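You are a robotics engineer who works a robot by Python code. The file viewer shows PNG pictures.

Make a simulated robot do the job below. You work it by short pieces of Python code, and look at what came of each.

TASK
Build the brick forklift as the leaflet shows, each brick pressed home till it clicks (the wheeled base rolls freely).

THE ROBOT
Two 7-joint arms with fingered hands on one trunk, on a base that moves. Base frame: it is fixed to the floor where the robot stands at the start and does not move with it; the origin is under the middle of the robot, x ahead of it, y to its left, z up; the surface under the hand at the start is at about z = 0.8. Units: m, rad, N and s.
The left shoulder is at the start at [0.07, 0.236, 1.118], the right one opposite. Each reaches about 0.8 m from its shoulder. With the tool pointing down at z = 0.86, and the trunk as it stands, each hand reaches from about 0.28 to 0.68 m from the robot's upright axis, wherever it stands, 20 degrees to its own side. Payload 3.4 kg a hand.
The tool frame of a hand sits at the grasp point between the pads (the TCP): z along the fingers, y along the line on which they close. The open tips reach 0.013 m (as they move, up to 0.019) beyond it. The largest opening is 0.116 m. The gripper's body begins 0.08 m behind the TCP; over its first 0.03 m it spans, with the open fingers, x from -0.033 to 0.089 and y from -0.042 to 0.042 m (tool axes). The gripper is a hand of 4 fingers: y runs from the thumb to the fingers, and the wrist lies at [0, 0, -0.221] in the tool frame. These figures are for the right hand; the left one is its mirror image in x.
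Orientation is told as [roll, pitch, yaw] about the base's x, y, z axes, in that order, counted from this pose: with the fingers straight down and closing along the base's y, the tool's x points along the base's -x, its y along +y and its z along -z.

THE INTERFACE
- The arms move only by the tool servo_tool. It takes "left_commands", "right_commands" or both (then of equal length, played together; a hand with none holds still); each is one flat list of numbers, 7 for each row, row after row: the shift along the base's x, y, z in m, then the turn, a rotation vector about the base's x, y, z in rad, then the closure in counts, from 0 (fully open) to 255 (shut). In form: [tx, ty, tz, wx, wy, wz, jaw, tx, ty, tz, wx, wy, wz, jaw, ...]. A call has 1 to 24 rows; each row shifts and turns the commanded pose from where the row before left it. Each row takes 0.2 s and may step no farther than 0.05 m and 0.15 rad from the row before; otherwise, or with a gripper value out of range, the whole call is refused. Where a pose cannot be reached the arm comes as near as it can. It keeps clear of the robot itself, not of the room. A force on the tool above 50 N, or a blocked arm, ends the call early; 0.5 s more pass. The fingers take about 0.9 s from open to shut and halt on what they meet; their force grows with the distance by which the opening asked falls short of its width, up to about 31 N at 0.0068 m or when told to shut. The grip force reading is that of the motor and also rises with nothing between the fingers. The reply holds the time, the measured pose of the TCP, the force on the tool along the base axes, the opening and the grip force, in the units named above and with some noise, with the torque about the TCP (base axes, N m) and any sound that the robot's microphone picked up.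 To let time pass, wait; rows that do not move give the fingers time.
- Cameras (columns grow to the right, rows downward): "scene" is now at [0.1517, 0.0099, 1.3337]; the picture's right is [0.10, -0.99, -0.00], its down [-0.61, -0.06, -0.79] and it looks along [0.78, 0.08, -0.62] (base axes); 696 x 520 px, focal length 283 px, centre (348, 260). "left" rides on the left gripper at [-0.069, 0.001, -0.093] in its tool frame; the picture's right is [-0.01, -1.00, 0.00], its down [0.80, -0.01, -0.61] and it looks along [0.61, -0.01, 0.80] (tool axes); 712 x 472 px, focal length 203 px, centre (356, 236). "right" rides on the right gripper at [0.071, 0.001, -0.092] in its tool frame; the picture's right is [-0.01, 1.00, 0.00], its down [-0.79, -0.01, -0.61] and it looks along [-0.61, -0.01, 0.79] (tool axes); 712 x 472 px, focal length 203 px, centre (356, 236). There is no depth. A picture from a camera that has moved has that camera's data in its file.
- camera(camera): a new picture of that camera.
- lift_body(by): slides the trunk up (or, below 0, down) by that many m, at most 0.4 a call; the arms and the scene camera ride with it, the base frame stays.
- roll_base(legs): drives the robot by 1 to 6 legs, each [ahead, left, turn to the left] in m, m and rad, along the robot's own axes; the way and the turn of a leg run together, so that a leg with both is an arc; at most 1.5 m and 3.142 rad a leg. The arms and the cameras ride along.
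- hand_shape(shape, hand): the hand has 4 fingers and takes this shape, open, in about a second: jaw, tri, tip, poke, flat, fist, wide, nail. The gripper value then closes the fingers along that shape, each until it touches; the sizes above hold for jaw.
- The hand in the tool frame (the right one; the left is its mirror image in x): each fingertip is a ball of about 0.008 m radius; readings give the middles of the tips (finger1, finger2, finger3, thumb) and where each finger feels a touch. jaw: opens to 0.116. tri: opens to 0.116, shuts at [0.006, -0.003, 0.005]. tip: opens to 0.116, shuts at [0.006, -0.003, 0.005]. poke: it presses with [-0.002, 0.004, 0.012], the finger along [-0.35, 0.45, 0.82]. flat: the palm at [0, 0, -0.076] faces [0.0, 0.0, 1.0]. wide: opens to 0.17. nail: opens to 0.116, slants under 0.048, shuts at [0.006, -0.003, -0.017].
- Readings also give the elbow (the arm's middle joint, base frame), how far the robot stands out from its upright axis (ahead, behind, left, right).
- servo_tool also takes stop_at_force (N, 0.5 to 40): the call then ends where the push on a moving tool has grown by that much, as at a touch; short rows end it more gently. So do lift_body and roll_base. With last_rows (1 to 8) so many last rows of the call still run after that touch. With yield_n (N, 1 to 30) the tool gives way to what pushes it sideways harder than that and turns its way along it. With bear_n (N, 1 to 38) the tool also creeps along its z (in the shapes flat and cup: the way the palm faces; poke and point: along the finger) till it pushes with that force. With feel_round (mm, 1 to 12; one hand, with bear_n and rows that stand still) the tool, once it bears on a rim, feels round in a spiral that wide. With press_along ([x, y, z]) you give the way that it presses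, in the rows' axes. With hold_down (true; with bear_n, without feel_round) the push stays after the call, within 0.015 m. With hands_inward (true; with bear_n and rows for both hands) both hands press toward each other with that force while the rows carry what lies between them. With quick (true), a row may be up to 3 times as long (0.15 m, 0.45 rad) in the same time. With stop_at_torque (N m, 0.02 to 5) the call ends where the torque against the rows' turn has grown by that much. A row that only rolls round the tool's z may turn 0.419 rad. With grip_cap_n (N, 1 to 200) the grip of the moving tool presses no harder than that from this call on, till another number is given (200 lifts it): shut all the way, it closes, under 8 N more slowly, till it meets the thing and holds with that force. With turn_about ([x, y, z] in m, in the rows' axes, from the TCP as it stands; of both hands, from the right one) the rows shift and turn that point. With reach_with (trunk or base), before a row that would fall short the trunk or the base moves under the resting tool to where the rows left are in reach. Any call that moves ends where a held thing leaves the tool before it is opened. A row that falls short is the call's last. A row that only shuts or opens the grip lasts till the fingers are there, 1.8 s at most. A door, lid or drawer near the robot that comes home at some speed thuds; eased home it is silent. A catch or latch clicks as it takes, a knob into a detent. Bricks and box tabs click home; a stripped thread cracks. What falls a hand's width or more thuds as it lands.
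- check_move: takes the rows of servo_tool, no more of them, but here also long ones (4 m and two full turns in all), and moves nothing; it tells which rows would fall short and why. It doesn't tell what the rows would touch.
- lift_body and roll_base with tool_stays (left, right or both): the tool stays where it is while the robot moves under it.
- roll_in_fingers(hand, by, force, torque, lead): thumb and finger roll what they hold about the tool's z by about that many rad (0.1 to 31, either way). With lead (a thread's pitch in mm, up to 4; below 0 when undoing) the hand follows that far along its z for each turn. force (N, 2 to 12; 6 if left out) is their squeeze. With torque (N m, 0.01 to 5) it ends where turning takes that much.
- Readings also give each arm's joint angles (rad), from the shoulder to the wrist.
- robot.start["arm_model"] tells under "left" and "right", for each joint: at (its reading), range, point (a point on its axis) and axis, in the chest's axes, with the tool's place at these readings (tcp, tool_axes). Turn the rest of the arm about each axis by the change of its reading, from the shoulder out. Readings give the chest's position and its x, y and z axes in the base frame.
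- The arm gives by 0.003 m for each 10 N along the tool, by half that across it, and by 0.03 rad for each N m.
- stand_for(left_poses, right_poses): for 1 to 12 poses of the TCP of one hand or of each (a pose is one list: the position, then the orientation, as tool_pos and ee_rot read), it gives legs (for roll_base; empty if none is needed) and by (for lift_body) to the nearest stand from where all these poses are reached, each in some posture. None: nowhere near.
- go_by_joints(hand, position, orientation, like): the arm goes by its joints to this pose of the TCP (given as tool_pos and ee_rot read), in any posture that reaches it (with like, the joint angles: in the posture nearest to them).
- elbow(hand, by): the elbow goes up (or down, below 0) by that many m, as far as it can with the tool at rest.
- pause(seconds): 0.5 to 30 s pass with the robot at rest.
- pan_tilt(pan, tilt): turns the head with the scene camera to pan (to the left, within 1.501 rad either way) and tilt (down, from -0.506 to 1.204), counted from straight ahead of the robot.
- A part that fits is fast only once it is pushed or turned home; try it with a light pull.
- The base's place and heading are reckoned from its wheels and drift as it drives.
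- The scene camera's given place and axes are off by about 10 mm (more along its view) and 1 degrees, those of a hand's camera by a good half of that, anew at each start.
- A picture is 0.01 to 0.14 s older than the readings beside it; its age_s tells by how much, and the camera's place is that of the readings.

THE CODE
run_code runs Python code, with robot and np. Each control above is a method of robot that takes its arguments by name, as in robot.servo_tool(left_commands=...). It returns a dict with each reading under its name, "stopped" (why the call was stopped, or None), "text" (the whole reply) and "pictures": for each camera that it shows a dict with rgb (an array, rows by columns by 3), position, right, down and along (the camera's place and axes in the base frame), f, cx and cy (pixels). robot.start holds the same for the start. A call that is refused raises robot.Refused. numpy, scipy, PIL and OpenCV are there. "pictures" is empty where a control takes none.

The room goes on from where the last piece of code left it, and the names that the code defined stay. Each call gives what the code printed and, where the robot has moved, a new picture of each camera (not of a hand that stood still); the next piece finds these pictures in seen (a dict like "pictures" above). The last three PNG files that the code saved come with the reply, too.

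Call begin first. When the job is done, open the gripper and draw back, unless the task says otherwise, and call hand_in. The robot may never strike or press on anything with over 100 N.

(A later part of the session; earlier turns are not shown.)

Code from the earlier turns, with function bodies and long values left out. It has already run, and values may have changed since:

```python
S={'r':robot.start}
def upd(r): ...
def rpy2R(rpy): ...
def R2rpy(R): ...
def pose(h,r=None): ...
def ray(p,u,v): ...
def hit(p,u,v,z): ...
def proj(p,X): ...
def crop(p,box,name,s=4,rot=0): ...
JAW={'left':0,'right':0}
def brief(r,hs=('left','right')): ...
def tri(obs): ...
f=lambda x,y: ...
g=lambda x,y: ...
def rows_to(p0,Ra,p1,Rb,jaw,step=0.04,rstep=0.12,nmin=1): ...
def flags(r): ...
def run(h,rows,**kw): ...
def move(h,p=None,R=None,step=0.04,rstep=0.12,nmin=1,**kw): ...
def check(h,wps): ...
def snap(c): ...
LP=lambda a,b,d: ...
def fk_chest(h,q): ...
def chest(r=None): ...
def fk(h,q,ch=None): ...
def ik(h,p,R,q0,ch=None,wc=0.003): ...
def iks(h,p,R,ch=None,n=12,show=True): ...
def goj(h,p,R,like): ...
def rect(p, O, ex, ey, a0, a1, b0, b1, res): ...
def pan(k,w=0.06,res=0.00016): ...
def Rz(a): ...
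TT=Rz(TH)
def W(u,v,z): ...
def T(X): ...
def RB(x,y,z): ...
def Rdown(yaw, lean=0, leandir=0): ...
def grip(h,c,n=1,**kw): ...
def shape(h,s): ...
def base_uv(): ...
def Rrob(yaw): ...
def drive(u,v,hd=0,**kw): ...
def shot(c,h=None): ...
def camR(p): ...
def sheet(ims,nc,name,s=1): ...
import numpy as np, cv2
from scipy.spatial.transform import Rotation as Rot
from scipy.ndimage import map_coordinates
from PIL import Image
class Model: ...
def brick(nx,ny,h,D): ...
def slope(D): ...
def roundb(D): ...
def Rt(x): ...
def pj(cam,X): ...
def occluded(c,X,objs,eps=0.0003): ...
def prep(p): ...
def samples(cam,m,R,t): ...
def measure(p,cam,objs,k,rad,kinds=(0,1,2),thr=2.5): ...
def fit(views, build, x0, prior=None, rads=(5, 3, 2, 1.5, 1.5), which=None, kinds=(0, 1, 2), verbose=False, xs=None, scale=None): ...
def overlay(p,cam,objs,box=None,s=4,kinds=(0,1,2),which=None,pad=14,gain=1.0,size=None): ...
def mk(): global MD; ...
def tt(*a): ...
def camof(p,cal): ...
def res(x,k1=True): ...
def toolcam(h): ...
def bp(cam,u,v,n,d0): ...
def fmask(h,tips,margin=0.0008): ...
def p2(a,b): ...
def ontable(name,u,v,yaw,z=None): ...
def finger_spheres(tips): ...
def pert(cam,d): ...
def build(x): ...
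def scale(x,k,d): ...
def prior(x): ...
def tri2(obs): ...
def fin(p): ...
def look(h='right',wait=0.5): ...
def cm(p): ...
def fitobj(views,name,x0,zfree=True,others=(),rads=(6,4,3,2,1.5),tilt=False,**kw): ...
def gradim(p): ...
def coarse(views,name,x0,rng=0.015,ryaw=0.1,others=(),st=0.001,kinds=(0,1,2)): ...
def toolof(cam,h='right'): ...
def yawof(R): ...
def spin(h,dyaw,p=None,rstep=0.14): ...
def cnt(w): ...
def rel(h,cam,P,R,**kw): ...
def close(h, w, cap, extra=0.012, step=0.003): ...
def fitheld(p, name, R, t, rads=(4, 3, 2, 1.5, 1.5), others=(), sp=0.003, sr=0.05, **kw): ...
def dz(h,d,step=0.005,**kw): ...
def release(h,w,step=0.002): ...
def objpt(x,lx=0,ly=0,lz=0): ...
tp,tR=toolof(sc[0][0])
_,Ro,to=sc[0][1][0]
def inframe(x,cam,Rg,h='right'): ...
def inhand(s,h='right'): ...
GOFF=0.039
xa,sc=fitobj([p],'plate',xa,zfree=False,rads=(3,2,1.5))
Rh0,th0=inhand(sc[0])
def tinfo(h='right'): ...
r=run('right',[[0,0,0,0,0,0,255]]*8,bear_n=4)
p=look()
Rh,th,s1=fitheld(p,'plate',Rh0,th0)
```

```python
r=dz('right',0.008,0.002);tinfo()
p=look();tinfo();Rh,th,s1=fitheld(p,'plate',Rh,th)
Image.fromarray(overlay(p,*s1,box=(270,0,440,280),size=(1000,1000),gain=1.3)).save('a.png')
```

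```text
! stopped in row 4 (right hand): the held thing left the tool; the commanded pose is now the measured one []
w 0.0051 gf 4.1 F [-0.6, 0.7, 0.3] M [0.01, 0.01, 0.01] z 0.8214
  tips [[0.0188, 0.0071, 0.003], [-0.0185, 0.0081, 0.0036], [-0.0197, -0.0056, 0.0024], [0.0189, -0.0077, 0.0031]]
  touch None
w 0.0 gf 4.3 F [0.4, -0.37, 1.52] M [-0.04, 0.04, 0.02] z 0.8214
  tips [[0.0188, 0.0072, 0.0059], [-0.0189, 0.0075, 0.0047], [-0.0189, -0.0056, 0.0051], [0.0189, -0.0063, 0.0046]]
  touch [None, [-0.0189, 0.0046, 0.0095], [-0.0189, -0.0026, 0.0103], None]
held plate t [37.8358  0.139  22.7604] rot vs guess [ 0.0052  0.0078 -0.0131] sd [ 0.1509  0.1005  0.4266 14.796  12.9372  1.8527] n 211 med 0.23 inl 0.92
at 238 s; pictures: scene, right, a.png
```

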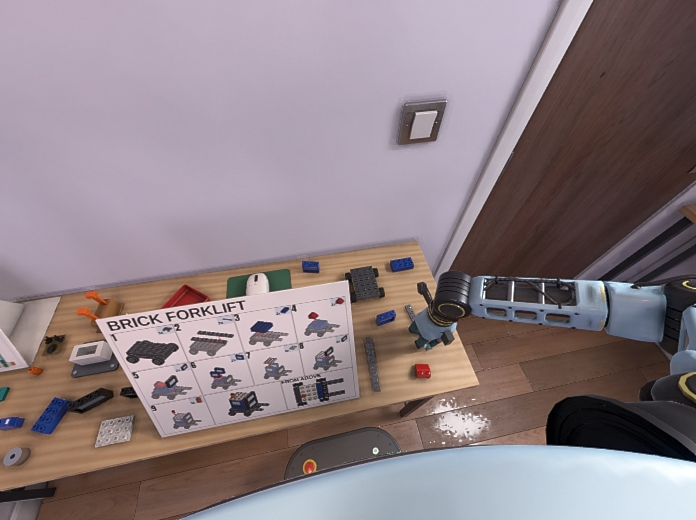

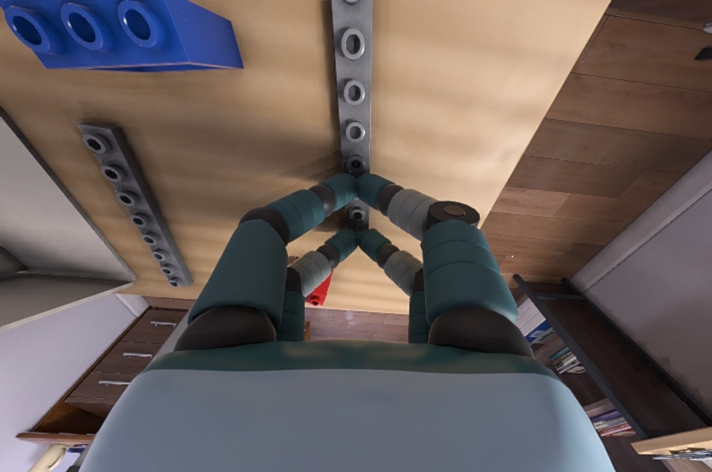

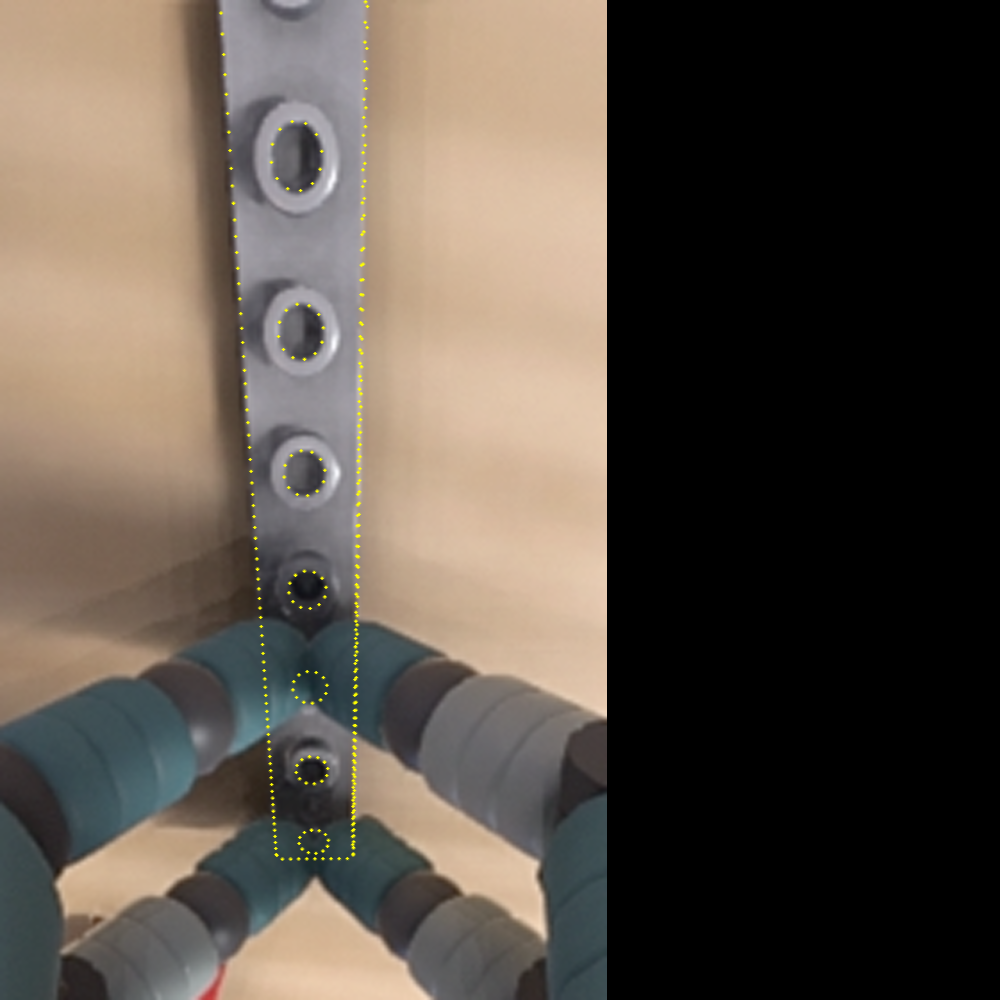

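```python
dz('right',0.03,0.006);shape('right','nail');grip('right',cnt(0.026),5);tinfo()
p=look();xa=coarse([p],'plate',xa,rng=0.006,ryaw=0.06);xa,sc=fitobj([p],'plate',xa,zfree=False,rads=(3,2,1.5))
r=rel('right',sc[0][0],objpt(xa,-GOFF,0,0.0),Rdown(xa[2]+np.pi),step=0.006,stop_at_force=3)
p=look();xa,sc=fitobj([p],'plate',xa,zfree=False,rads=(3,2,1.5));inframe(xa,sc[0][0],Rdown(xa[2]+np.pi));tinfo()
r=rel('right',sc[0][0],objpt(xa,-GOFF,0,-0.004),Rdown(xa[2]+np.pi),step=0.002,stop_at_force=3)
r=run('right',[[0,0,0,0,0,0,JAW['right']]]*10,bear_n=3);tinfo()
p=look();xa,sc=fitobj([p],'plate',xa,zfree=False,rads=(3,2,1.5));inframe(xa,sc[0][0],Rdown(xa[2]+np.pi));tinfo()
crop(p,(230,110,480,290),'a.png',5)
```

```text
w 0.0257 gf 0.0 F [-0.24, 0.05, -0.08] M [-0.03, 0.01, 0.0] z 0.851
  tips [[0.0191, 0.021, -0.0178], [-0.0194, 0.0211, -0.0183], [-0.0187, -0.0199, -0.0168], [0.0191, -0.0215, -0.0177]]
  touch None
plate u,v,yaw,z [ 0.5396 -0.082   0.1156  0.7993] tilt [ 0. -0.] n 346 med 0.21 inl 0.94
plate u,v,yaw,z [ 0.5406 -0.083   0.1235  0.7993] tilt [-0.  0.] n 158 med 0.61 inl 0.49
tool in obj frame [-40.2291   3.3892   1.0232] [-0.0005 -0.0054 -0.0092]
w 0.0257 gf 0.1 F [-0.03, -0.02, -0.25] M [-0.01, 0.0, -0.01] z 0.799
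  tips [[0.0191, 0.021, -0.0178], [-0.0194, 0.0211, -0.0183], [-0.0187, -0.0199, -0.0168], [0.0191, -0.0215, -0.0177]]
  touch None
w 0.0265 gf 0.0 F [-0.44, 0.0, 2.25] M [0.03, -0.07, 0.01] z 0.7922
  tips [[0.0189, 0.0207, -0.0183], [-0.0194, 0.0211, -0.0183], [-0.019, -0.0207, -0.018], [0.0185, -0.0211, -0.0178]]
  touch [None, None, [-0.0156, -0.0188, -0.0076], [0.022, -0.0192, -0.0076]]
plate u,v,yaw,z [ 0.5406 -0.0832  0.123   0.7993] tilt [0. 0.] n 161 med 0.58 inl 0.52
tool in obj frame [-39.476   -0.3296  -7.4848] [0.0032 0.0036 0.0004]
w 0.0265 gf 0.1 F [-0.26, 0.53, 3.31] M [0.04, -0.04, 0.0] z 0.7922
  tips [[0.0189, 0.0207, -0.0183], [-0.0194, 0.0211, -0.0183], [-0.0197, -0.0214, -0.0175], [0.0185, -0.0211, -0.0178]]
  touch [None, None, [-0.0176, -0.0194, -0.0082], [0.0224, -0.0184, -0.0081]]
at 250 s; pictures: scene, right, a.png
```

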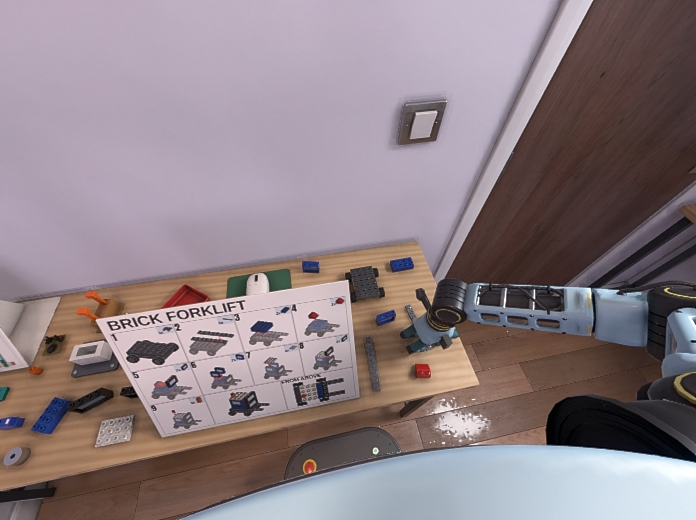

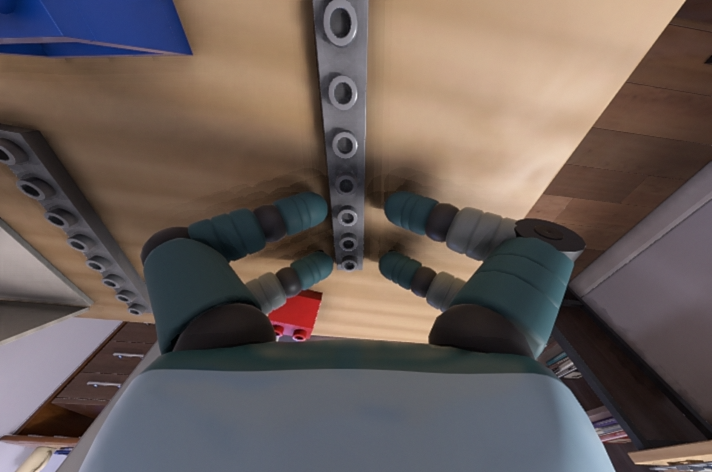

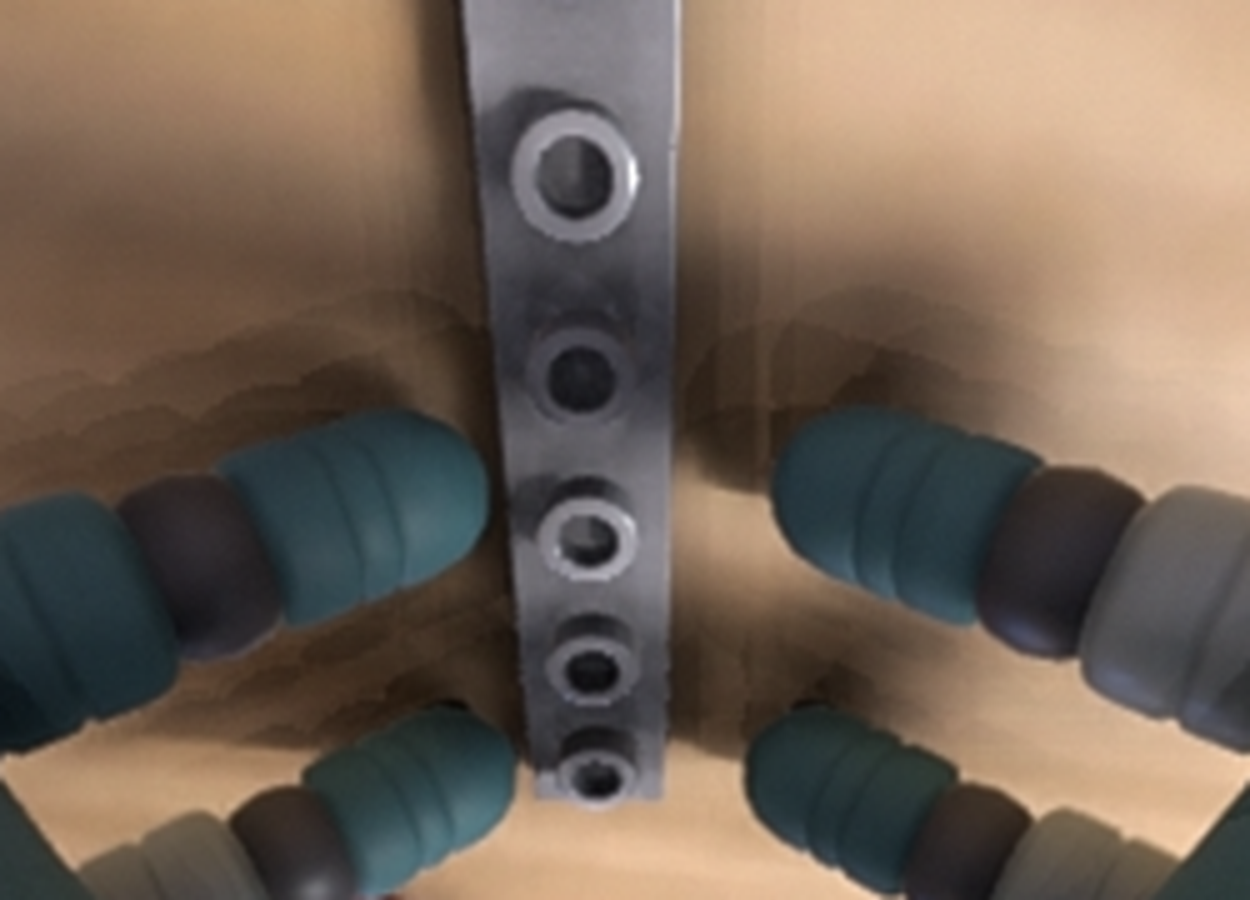

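```python
def locate(views,name,x0,rng=0.005,ryaw=0.04,others=(),zfree=False,st=0.0005):
    x1=coarse(views,name,x0,rng=rng,ryaw=ryaw,others=others,st=st);return fitobj(views,name,x1,zfree=zfree,rads=(4,3,2,1.5),others=others)
dz('right',0.002)
p=look();xa,sc=locate([p],'plate',xa);inframe(xa,sc[0][0],Rdown(xa[2]+np.pi))
r=rel('right',sc[0][0],objpt(xa,-GOFF,0,-0.005),Rdown(xa[2]+np.pi),step=0.002)
r=run('right',[[0,0,0,0,0,0,JAW['right']]]*8,bear_n=3);tinfo()
p=look();xa,sc=locate([p],'plate',xa);inframe(xa,sc[0][0],Rdown(xa[2]+np.pi));Rh0,th0=inhand(sc[0])
JAW['right']=255
r=run('right',[[0,0,0,0,0,0,255]]*6,bear_n=3,grip_cap_n=5);tinfo()
p=look();tinfo();Rh,th,s1=fitheld(p,'plate',Rh0,th0,rads=(6,4,3,2,1.5))
Image.fromarray(overlay(p,*s1,box=(270,0,440,290),size=(1000,1200),gain=1.3)).save('a.png')
```

```text
plate u,v,yaw,z [ 0.5405 -0.0815  0.1146  0.7993] tilt [ 0.     -0.0001] n 299 med 0.29 inl 0.84
tool in obj frame [-39.9534  -4.348   -6.8122] [0.0029 0.0042 0.0077]
w 0.0256 gf 0.0 F [-0.07, -0.39, 2.06] M [0.03, -0.03, 0.02] z 0.7917
  tips [[0.0189, 0.0207, -0.0183], [-0.0194, 0.0211, -0.0183], [-0.019, -0.0216, -0.019], [0.0195, -0.0205, -0.0177]]
  touch [None, [-0.0204, 0.0192, -0.0084], [-0.02, -0.0185, -0.0083], [0.0208, -0.0191, -0.0086]]
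plate u,v,yaw,z [ 0.5399 -0.0808  0.1155  0.7993] tilt [ 0. -0.] n 234 med 0.25 inl 0.90
tool in obj frame [-37.5362   0.2656  -7.4604] [-0.0007 -0.0047 -0.0007]
w 0.0111 gf 4.5 F [0.13, 0.23, 3.12] M [-0.04, -0.02, 0.01] z 0.7918
  tips [[0.0193, 0.0142, -0.019], [-0.0193, 0.0119, -0.0197], [-0.0189, -0.0124, -0.019], [0.0187, -0.0125, -0.0184]]
  touch [[0.0191, 0.0089, -0.0141], [-0.018, 0.0079, -0.0135], [-0.0191, -0.0074, -0.0142], [0.0186, -0.007, -0.0138]]
w 0.0111 gf 5.7 F [0.25, 0.43, 4.05] M [-0.01, 0.02, 0.01] z 0.7918
  tips [[0.0193, 0.0142, -0.019], [-0.0193, 0.0119, -0.0197], [-0.0189, -0.0124, -0.019], [0.0187, -0.0125, -0.0184]]
  touch [[0.0181, 0.0095, -0.0138], [-0.0179, 0.008, -0.0137], [-0.0196, -0.0078, -0.014], [0.0177, -0.0068, -0.0136]]
held plate t [37.3674  1.1872 -6.9519] rot vs guess [0.0484 0.0009 0.0332] sd [ 0.0973  0.0868  0.2308 12.2459  6.1999  1.4794] n 240 med 0.29 inl 0.85
at 258 s; pictures: scene, right, a.png
```

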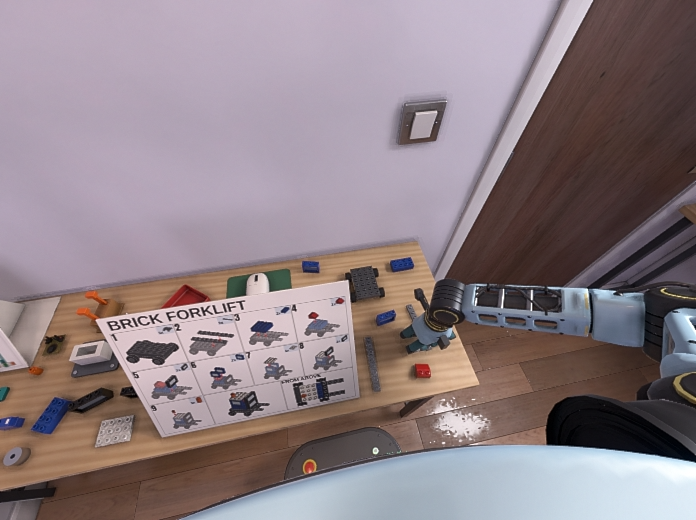

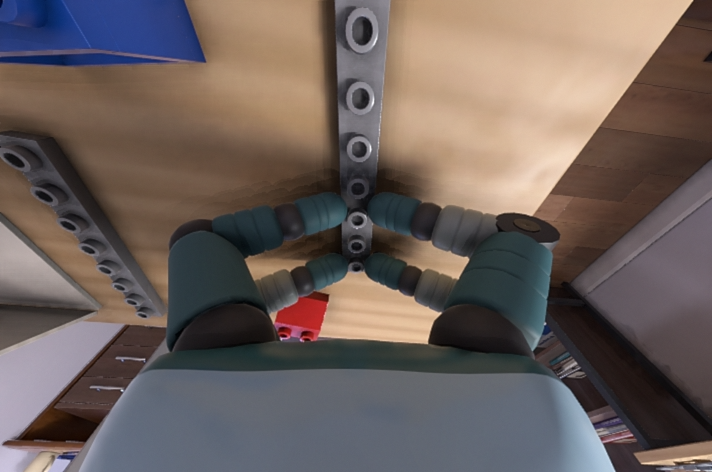

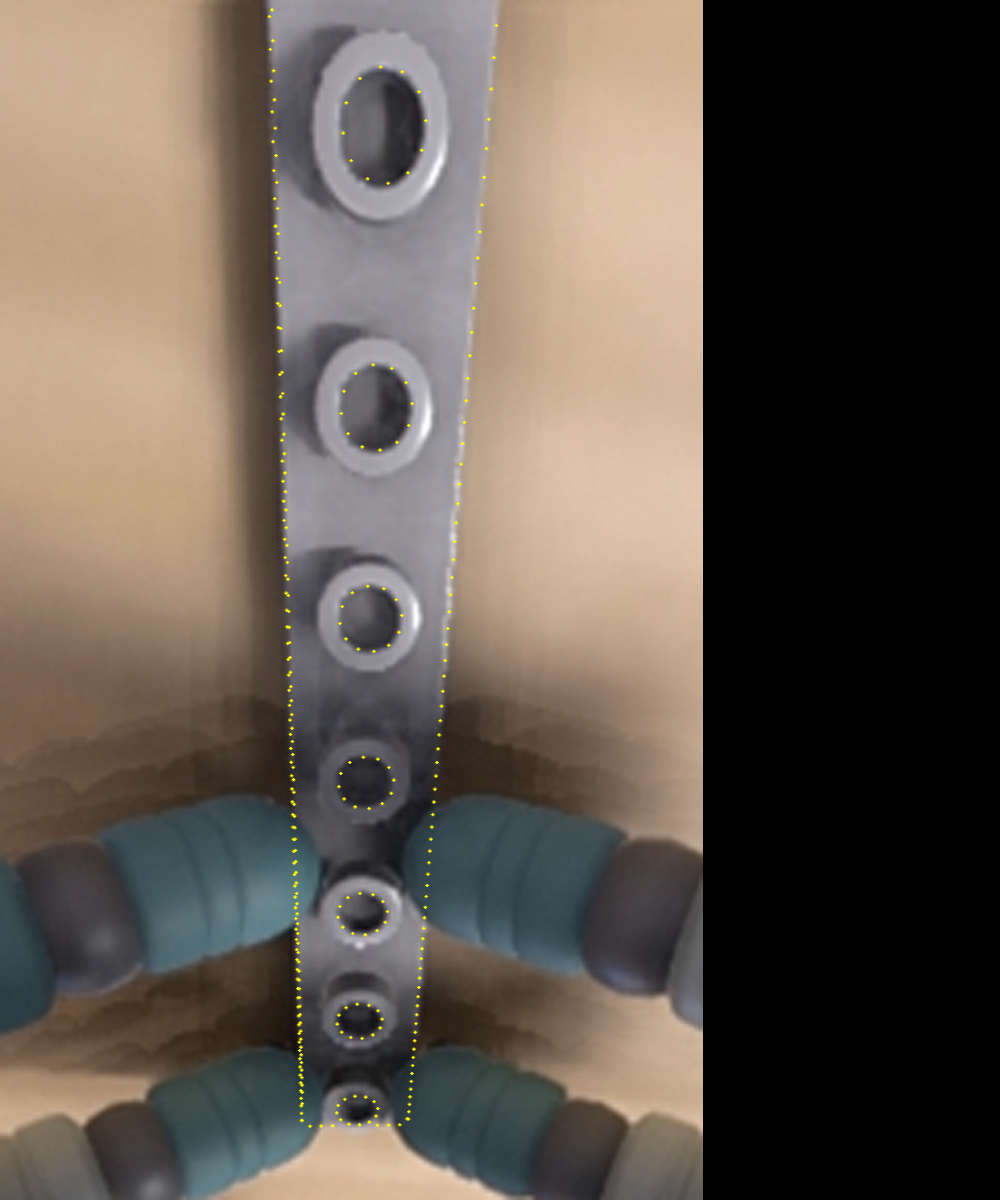

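```python
r=dz('right',0.016,0.008);tinfo()
p=look();tinfo();Rh,th,s1=fitheld(p,'plate',Rh,th,rads=(6,4,3,2,1.5))
Image.fromarray(overlay(p,*s1,box=(270,0,440,290),size=(1000,1200),gain=1.3)).save('a.png')
```

```text
! stopped in row 2 (right hand): the held thing left the tool; the commanded pose is now the measured one []
w 0.0001 gf 2.5 F [0.7, -0.8, 2.9] M [0.01, 0.0, -0.01] z 0.8011
  tips [[0.0196, 0.0084, -0.0168], [-0.0183, 0.008, -0.017], [-0.0191, -0.0081, -0.0165], [0.0196, -0.0072, -0.0178]]
  touch [[0.0141, 0.0057, -0.0092], [-0.0197, 0.0054, -0.0092], [-0.0205, -0.0045, -0.0096], [0.0141, -0.0032, -0.0087]]
w 0.0001 gf 5.0 F [-0.29, -0.34, 2.23] M [0.04, 0.0, -0.02] z 0.8007
  tips [[0.0196, 0.0084, -0.0168], [-0.0183, 0.008, -0.017], [-0.0191, -0.0081, -0.0165], [0.0193, -0.0059, -0.017]]
  touch [[0.0145, 0.006, -0.009], [-0.0189, 0.0045, -0.0085], [-0.0209, -0.0047, -0.0091], [0.0136, -0.0037, -0.0087]]
held plate t [37.4049  2.3544  1.6723] rot vs guess [-0.0055  0.0023  0.0155] sd [ 0.1156  0.094   0.3023 13.609   9.6314  1.9364] n 213 med 0.19 inl 0.85
at 259 s; pictures: scene, right, a.png
```

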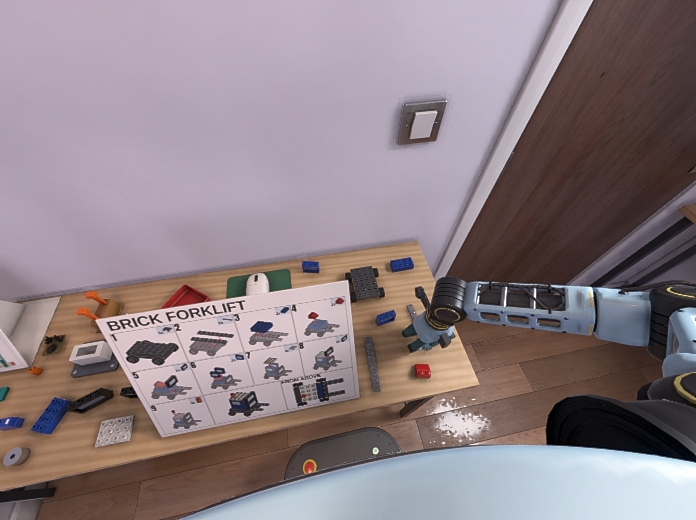

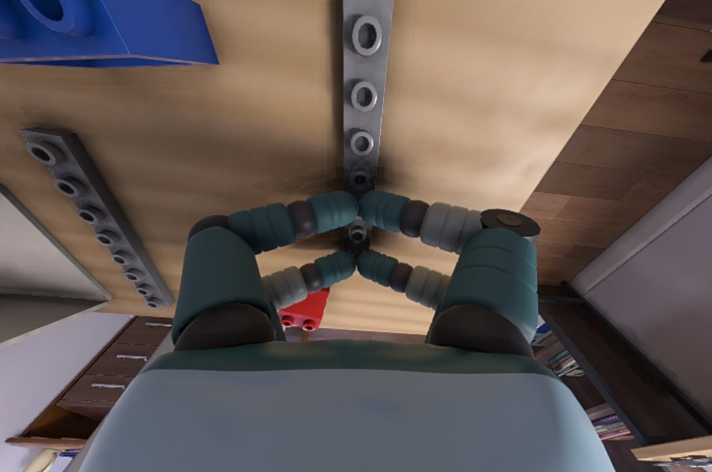

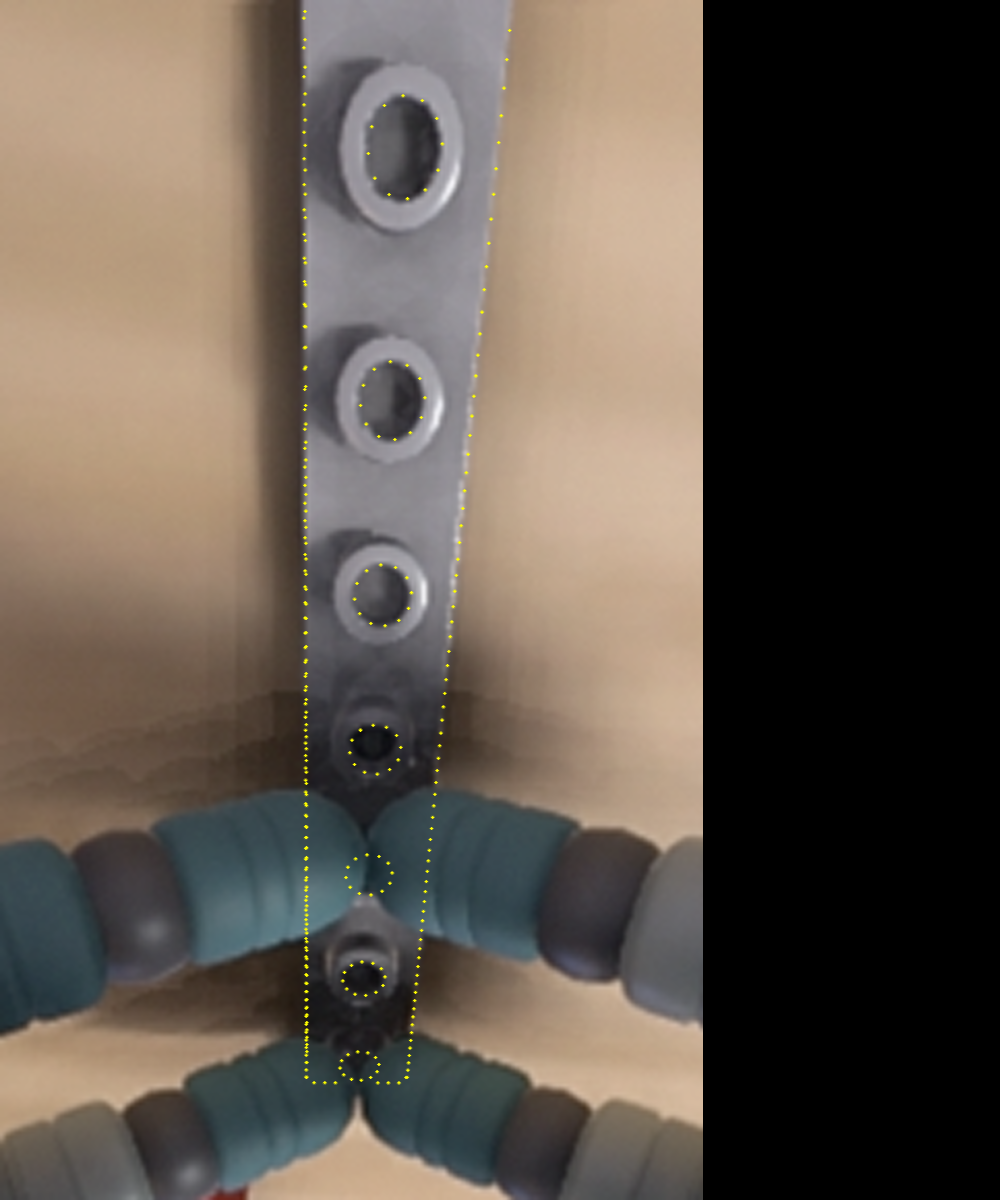

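```python
def down_at(name,x,off,yaw_add,ztouch,bear=2,w=0.024):
    Rg=lambda x:Rdown(x[2]+yaw_add)
    p=look();x,sc=locate([p],name,x,rng=0.007,ryaw=0.08)
    rel('right',sc[0][0],objpt(x,*off,ztouch+0.006),Rg(x),step=0.006,stop_at_force=4)
    p=look();x,sc=locate([p],name,x,rng=0.004,ryaw=0.02);inframe(x,sc[0][0],Rg(x))
    rel('right',sc[0][0],objpt(x,*off,ztouch+0.0015),Rg(x),step=0.003,stop_at_force=4)
    run('right',[[0,0,0,0,0,0,JAW['right']]]*10,bear_n=bear)
    p=look();x,sc=locate([p],name,x,rng=0.004,ryaw=0.02);inframe(x,sc[0][0],Rg(x));tinfo()
    return x,sc
dz('right',0.045,0.01);shape('right','jaw');grip('right',cnt(0.024),5)
xa[2]+=0.05
xa,sc=down_at('plate',xa,(-GOFF,0),np.pi,0.0145,bear=1.5);Rh0,th0=inhand(sc[0])
JAW['right']=255
for i in range(4):
    r=run('right',[[0,0,0,0,0,0,255]]*2,grip_cap_n=1.5);tinfo()
```

```text
plate u,v,yaw,z [ 0.5387 -0.082   0.1025  0.7993] tilt [ 0. -0.] n 346 med 0.23 inl 0.94
plate u,v,yaw,z [ 0.5378 -0.0809  0.0998  0.7992] tilt [ 0. -0.] n 316 med 0.27 inl 0.84
tool in obj frame [-39.3819  -0.4175  19.2175] [-0.002  -0.0011  0.0046]
plate u,v,yaw,z [ 0.538  -0.0813  0.1005  0.7992] tilt [-0. -0.] n 317 med 0.25 inl 0.88
tool in obj frame [-37.7699  -0.1631  14.9534] [-0.0037 -0.0011 -0.0051]
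w 0.0257 gf 0.1 F [0.41, 0.24, 0.54] M [0.0, 0.04, 0.01] z 0.8132
  tips [[0.0192, 0.02, 0.005], [-0.0191, 0.02, 0.0055], [-0.0196, -0.0205, 0.0053], [0.0193, -0.0209, 0.0046]]
  touch [None, None, [-0.019, -0.0202, 0.0135], None]
w 0.0111 gf 1.4 F [0.14, 0.29, 2.33] M [0.01, -0.02, -0.01] z 0.8133
  tips [[0.0192, 0.0135, 0.0048], [-0.0191, 0.0143, 0.0045], [-0.0188, -0.0135, 0.0046], [0.0191, -0.0148, 0.0044]]
  touch [[0.0175, 0.0078, 0.0085], [-0.019, 0.0077, 0.0079], [-0.0191, -0.0102, 0.0103], [0.0194, -0.0078, 0.0077]]
w 0.0113 gf 1.3 F [0.35, -0.11, 3.16] M [0.02, 0.01, -0.03] z 0.8133
  tips [[0.0192, 0.0135, 0.0048], [-0.0192, 0.0142, 0.0036], [-0.0188, -0.0135, 0.0046], [0.0191, -0.0148, 0.0044]]
  touch [[0.018, 0.0079, 0.0087], [-0.0183, 0.0074, 0.008], [-0.0195, -0.0099, 0.0089], [0.0186, -0.0082, 0.0082]]
w 0.0113 gf 1.6 F [0.66, 0.0, 3.17] M [0.02, -0.02, 0.01] z 0.8133
  tips [[0.0192, 0.0135, 0.0048], [-0.0192, 0.0142, 0.0036], [-0.0188, -0.0135, 0.0046], [0.0191, -0.0148, 0.0044]]
  touch [[0.0184, 0.0084, 0.0089], [-0.0193, 0.0078, 0.0079], [-0.019, -0.0101, 0.01], [0.0185, -0.0085, 0.0079]]
w 0.0113 gf 1.5 F [0.53, -0.02, 2.79] M [0.02, -0.03, -0.01] z 0.8133
  tips [[0.0192, 0.0135, 0.0048], [-0.0192, 0.0142, 0.0036], [-0.0188, -0.0135, 0.0046], [0.0191, -0.0148, 0.0044]]
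  touch [[0.0188, 0.0077, 0.0096], [-0.0194, 0.0082, 0.0072], [-0.0195, -0.0101, 0.0103], [0.0193, -0.0082, 0.0079]]
at 273 s; pictures: scene, right
```

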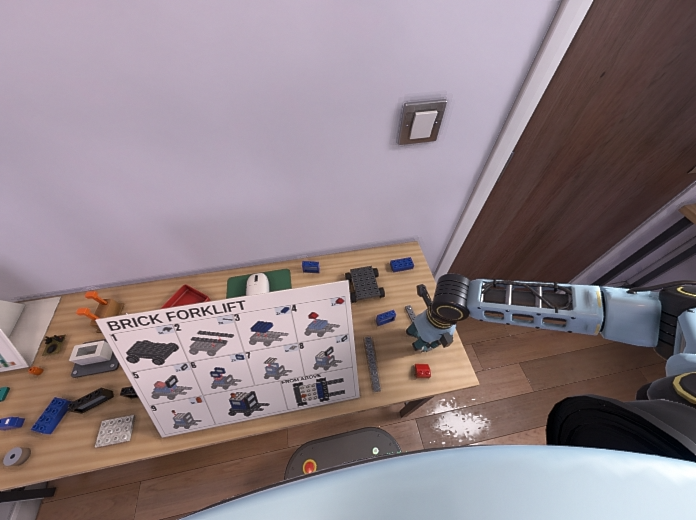

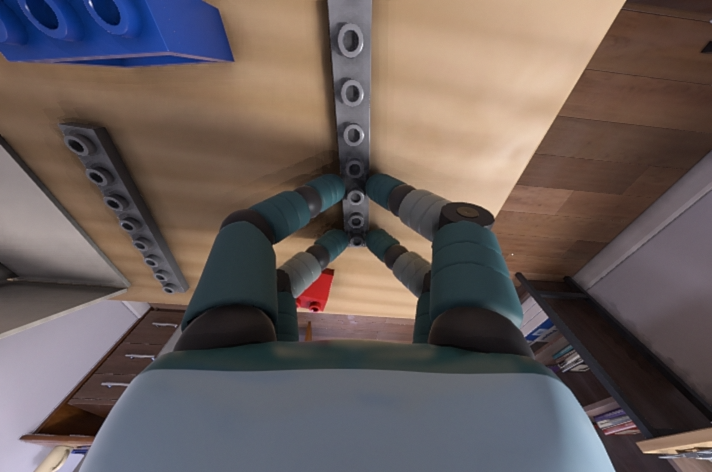

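```python
r=dz('right',0.004,0.002);tinfo()
p=look();tinfo();Rh,th,s1=fitheld(p,'plate',Rh0,th0,rads=(6,4,3,2,1.5));print(th0)
p=look(wait=1.5);tinfo();Rh,th,s1=fitheld(p,'plate',Rh,th,rads=(6,4,3,2,1.5))
```

```text
! stopped in row 2 (right hand): the held thing left the tool; the commanded pose is now the measured one []
w 0.0 gf 1.4 F [0.6, -0.1, 2.4] M [0.01, -0.02, 0.03] z 0.8194
  tips [[0.0183, 0.0089, 0.0051], [-0.0191, 0.0122, 0.0048], [-0.0188, -0.0111, 0.0047], [0.019, -0.0098, 0.0053]]
  touch [[0.0171, 0.0062, 0.0112], [-0.0194, 0.0048, 0.0086], [-0.019, -0.0039, 0.0086], [0.0187, -0.0062, 0.0119]]
w 0.0015 gf 1.4 F [0.41, 0.65, 3.05] M [-0.02, 0.0, 0.0] z 0.8192
  tips [[0.0189, 0.0074, 0.0041], [-0.0185, 0.0107, 0.0054], [-0.0194, -0.009, 0.0054], [0.0194, -0.008, 0.005]]
  touch [[0.0169, 0.003, 0.0083], [-0.0194, 0.0052, 0.0086], [-0.0192, -0.0035, 0.0089], [0.0172, -0.0064, 0.0106]]
held plate t [37.144  -0.5446 19.7707] rot vs guess [-0.0051  0.0007 -0.0141] sd [ 0.1345  0.1017  0.3951 14.5618 11.0736  1.8452] n 211 med 0.27 inl 0.92
[ 0.0377 -0.0004  0.015 ]
w 0.0015 gf 1.7 F [0.41, 0.12, 2.5] M [0.01, -0.02, -0.02] z 0.8192
  tips [[0.0189, 0.0074, 0.0041], [-0.02, 0.0103, 0.0045], [-0.0194, -0.009, 0.0054], [0.0194, -0.008, 0.005]]
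  touch [[0.0156, 0.0031, 0.0071], [-0.0191, 0.0047, 0.009], [-0.0192, -0.0039, 0.0086], [0.0172, -0.0059, 0.0096]]
held plate t [37.1304 -0.5183 19.8751] rot vs guess [-0.0025  0.0004 -0.0003] sd [ 0.1367  0.1022  0.3988 14.7248 10.7898  1.7642] n 217 med 0.26 inl 0.91
at 276 s; pictures: scene, right
```

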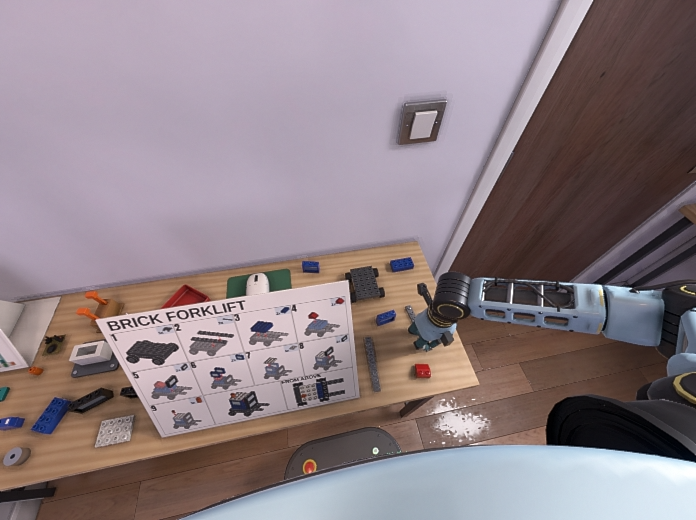

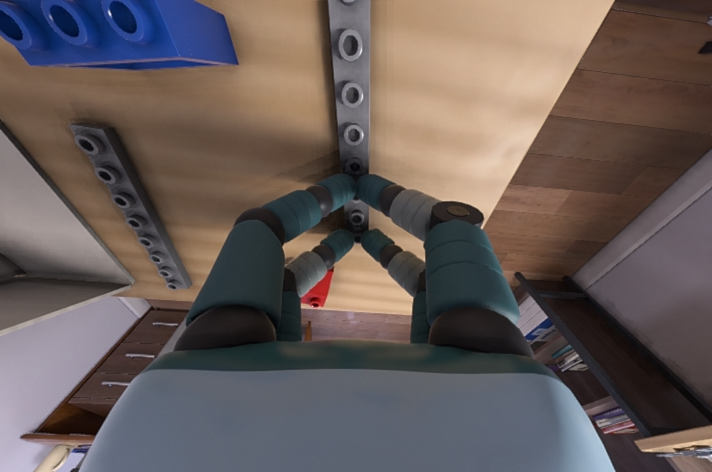

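```python
dz('right',0.03,0.01);shape('right','nail');grip('right',cnt(0.026),5)
xa,sc=down_at('plate',xa,(-GOFF,0),np.pi,-0.0075,bear=7);Rh0,th0=inhand(sc[0])
JAW['right']=255
r=run('right',[[0,0,0,0,0,0,255]]*3,grip_cap_n=16,bear_n=8);tinfo()
r=run('right',[[0,0,0,0,0,0,255]]*5,bear_n=8);tinfo()
p=look();tinfo();Rh,th,s1=fitheld(p,'plate',Rh0,th0,rads=(6,4,3,2,1.5))
crop(p,(280,150,430,290),'a.png',7)
```

```text
! stopped in row 3 (right hand): the held thing left the tool; the commanded pose is now the measured one []
plate u,v,yaw,z [ 0.5371 -0.0807  0.1137  0.7992] tilt [0. 0.] n 327 med 0.22 inl 0.95
plate u,v,yaw,z [ 0.5382 -0.0819  0.1149  0.7992] tilt [ 0. -0.] n 235 med 0.25 inl 0.89
tool in obj frame [-39.3127   0.0339  -1.3544] [-0.002   0.0012 -0.0017]
plate u,v,yaw,z [ 0.5374 -0.0804  0.1151  0.7992] tilt [ 0. -0.] n 234 med 0.24 inl 0.93
tool in obj frame [-38.5616  -0.2723  -7.3774] [ 0.0036 -0.0022 -0.0022]
w 0.0263 gf 0.0 F [-1.03, -0.7, 7.19] M [0.0, 0.02, -0.03] z 0.7916
  tips [[0.0197, 0.021, -0.018], [-0.0193, 0.0218, -0.0181], [-0.0191, -0.0215, -0.0175], [0.0192, -0.0215, -0.017]]
  touch [[0.0181, 0.0191, -0.008], [-0.0186, 0.0195, -0.0081], [-0.0184, -0.0187, -0.0082], [0.0206, -0.0199, -0.0079]]
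w 0.0131 gf 5.0 F [0.34, 0.11, 6.59] M [-0.03, -0.02, -0.02] z 0.7909
  tips [[0.0183, 0.0122, -0.0187], [-0.0198, 0.013, -0.0195], [-0.0181, -0.0123, -0.0194], [0.0197, -0.0138, -0.0193]]
  touch [[0.0179, 0.0066, -0.0157], [-0.0189, 0.0079, -0.0157], [-0.0182, -0.0085, -0.0155], [0.018, -0.0079, -0.0161]]
w 0.0131 gf 5.4 F [-0.09, 0.2, 6.83] M [0.02, -0.01, -0.02] z 0.7906
  tips [[0.0189, 0.0129, -0.0195], [-0.0198, 0.013, -0.0195], [-0.0181, -0.0123, -0.0194], [0.0197, -0.0138, -0.0193]]
  touch [[0.0178, 0.0073, -0.0159], [-0.0193, 0.0076, -0.0155], [-0.0191, -0.0084, -0.0162], [0.0192, -0.0089, -0.0139]]
w 0.0131 gf 4.5 F [-0.3, 0.42, 8.18] M [0.03, 0.0, -0.05] z 0.7906
  tips [[0.0189, 0.0129, -0.0195], [-0.0198, 0.013, -0.0195], [-0.0181, -0.0123, -0.0194], [0.0197, -0.0138, -0.0193]]
  touch [[0.0187, 0.0068, -0.0159], [-0.019, 0.0076, -0.0157], [-0.0192, -0.0075, -0.0158], [0.0193, -0.0086, -0.014]]
held plate t [38.1495 -0.9444 -8.3875] rot vs guess [ 0.0077 -0.0031 -0.0132] sd [ 0.0839  0.1313  0.2109 17.3954  5.5171  1.5847] n 184 med 0.26 inl 0.89
at 290 s; pictures: scene, right, a.png
```

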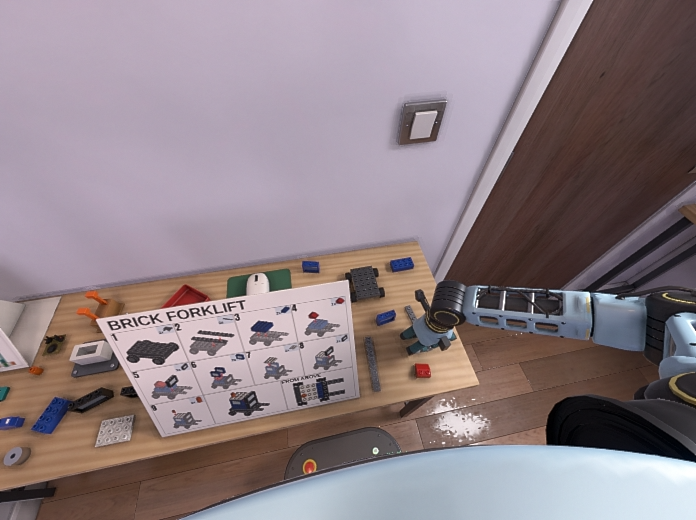

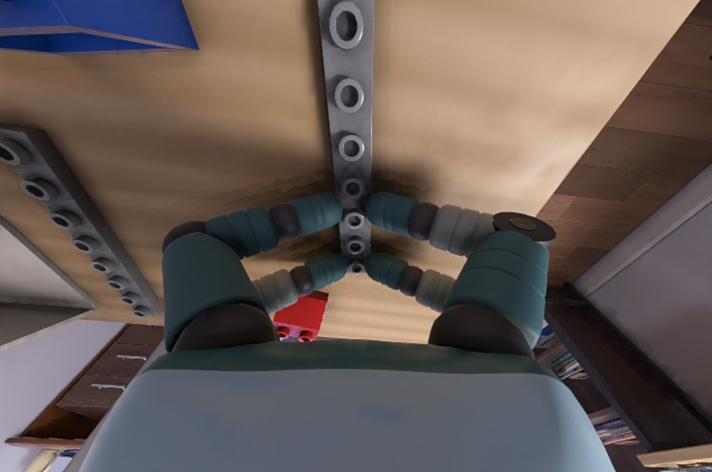

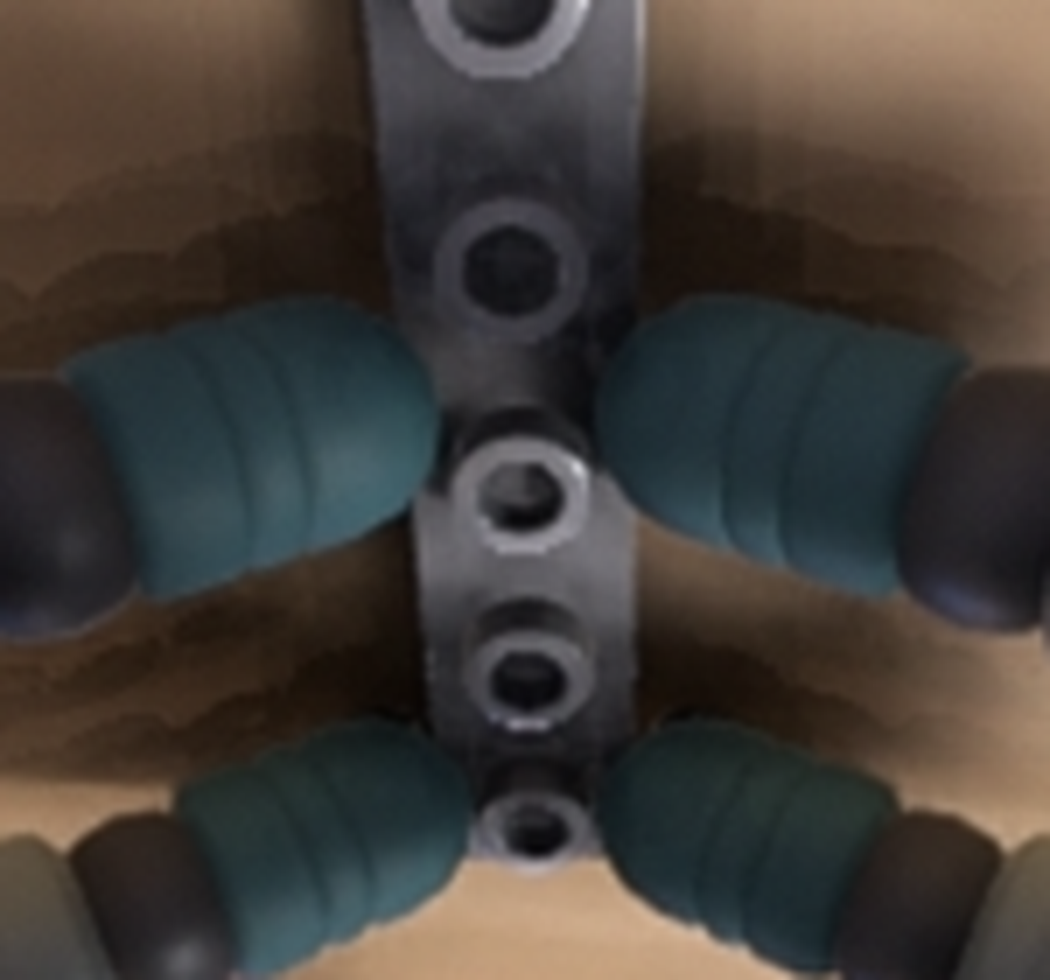

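```python
r=dz('right',0.016,0.008);tinfo()
p=look();tinfo();Rh,th,s1=fitheld(p,'plate',Rh,th,rads=(6,4,3,2,1.5))
```

```text
! stopped in row 2 (right hand): the held thing left the tool; the commanded pose is now the measured one []
w 0.0 gf 4.4 F [-0.4, 0.4, 5.8] M [-0.02, 0.04, 0.02] z 0.8017
  tips [[0.0191, 0.0073, -0.0175], [-0.0195, 0.0083, -0.0171], [-0.0194, -0.007, -0.0169], [0.0188, -0.0074, -0.0171]]
  touch [[0.0145, 0.0038, -0.0089], [-0.0191, 0.0036, -0.0091], [-0.0181, -0.0045, -0.0092], [0.0136, -0.0056, -0.008]]
w 0.0 gf 7.5 F [0.22, 0.33, 1.98] M [-0.03, -0.01, 0.02] z 0.8014
  tips [[0.0187, 0.004, -0.0186], [-0.0183, 0.0061, -0.0192], [-0.0191, -0.0071, -0.018], [0.0192, -0.0071, -0.0175]]
  touch None
held plate t [38.3364 -0.6496  1.9484] rot vs guess [ 0.0113  0.0099 -0.0062] sd [ 0.1305  0.1536  0.3463 20.3644 11.7617  2.0574] n 160 med 0.25 inl 0.88
at 291 s; pictures: scene, right
```

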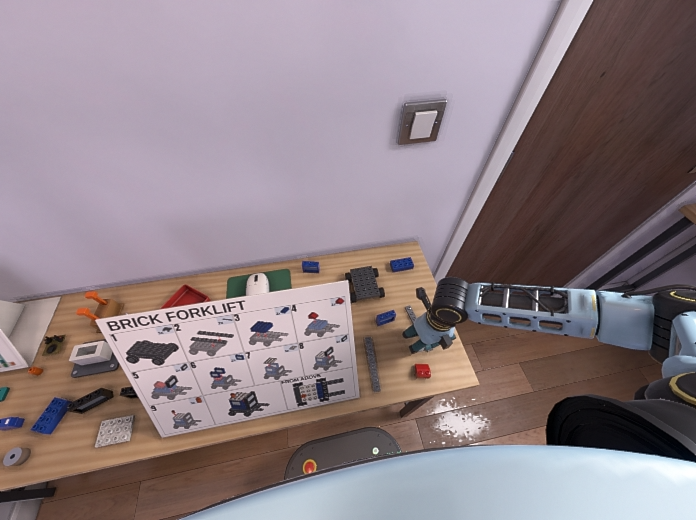

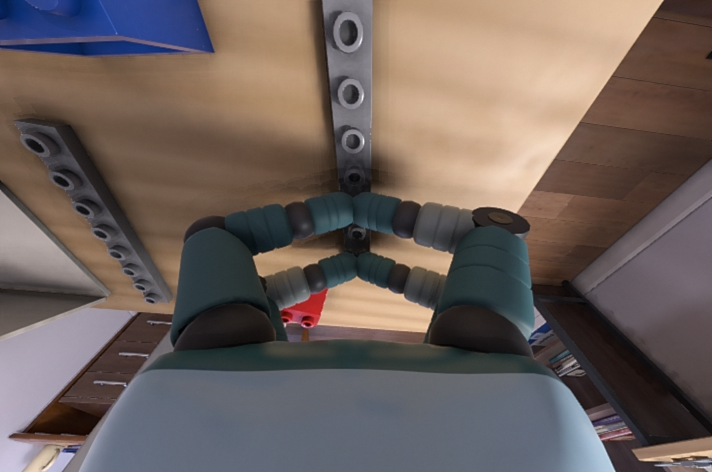

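```python
run('right',[[0,0,0.01,0,0,0,255]]*2);JAW['right']=cnt(0.03);dz('right',0.03,0.01);shape('right','jaw');grip('right',cnt(0.025),4,grip_cap_n=5)
move('right',objpt(xa,0,0,0.045),Rdown(xa[2]+np.pi),step=0.015)
p=look();xa,sc=locate([p],'plate',xa,rng=0.006,ryaw=0.06)
def table_edge(p,cam,axis,val,lo,hi,rad=0.008):
    # finds the top edge of the table near coordinate val; axis 'v': edge runs along u
    out=[];im=p['rgb'].astype(np.float32)
    for s in np.arange(lo,hi,0.005):
        o=np.arange(-rad,rad,0.0002);X=np.array([W(s,val+d,0.8) if axis=='v' else W(val+d,s,0.8) for d in o]);uv=pj(cam,X)
        if (uv<3).any() or (uv[:,0]>708).any() or (uv[:,1]>468).any() or p['mask'][uv[:,1].astype(int),uv[:,0].astype(int)].any(): continue
        pr=np.stack([map_coordinates(im[...,c],[uv[:,1],uv[:,0]],order=1) for c in range(3)]).mean(0);g=np.convolve(pr,[1,1,1,0,-1,-1,-1],'valid');out.append((s,val+o[3:-3][np.argmax(np.abs(g))]))
    return np.array(out)
e=table_edge(p,sc[0][0],'v',-0.173,0.42,0.7);print(e.T)
```

```text
plate u,v,yaw,z [ 0.5379 -0.081   0.136   0.7992] tilt [ 0. -0.] n 377 med 0.22 inl 0.95
[[ 0.545   0.55    0.555   0.56    0.565   0.57    0.575   0.58    0.585   0.59    0.595   0.6     0.605   0.61    0.615   0.62    0.625   0.63    0.635 ]
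 [-0.1746 -0.175  -0.175  -0.175  -0.1752 -0.1752 -0.1752 -0.1754 -0.1752 -0.1754 -0.1754 -0.1756 -0.1756 -0.1758 -0.1758 -0.1758 -0.1758 -0.176  -0.176 ]]
at 299 s; pictures: scene, right
```

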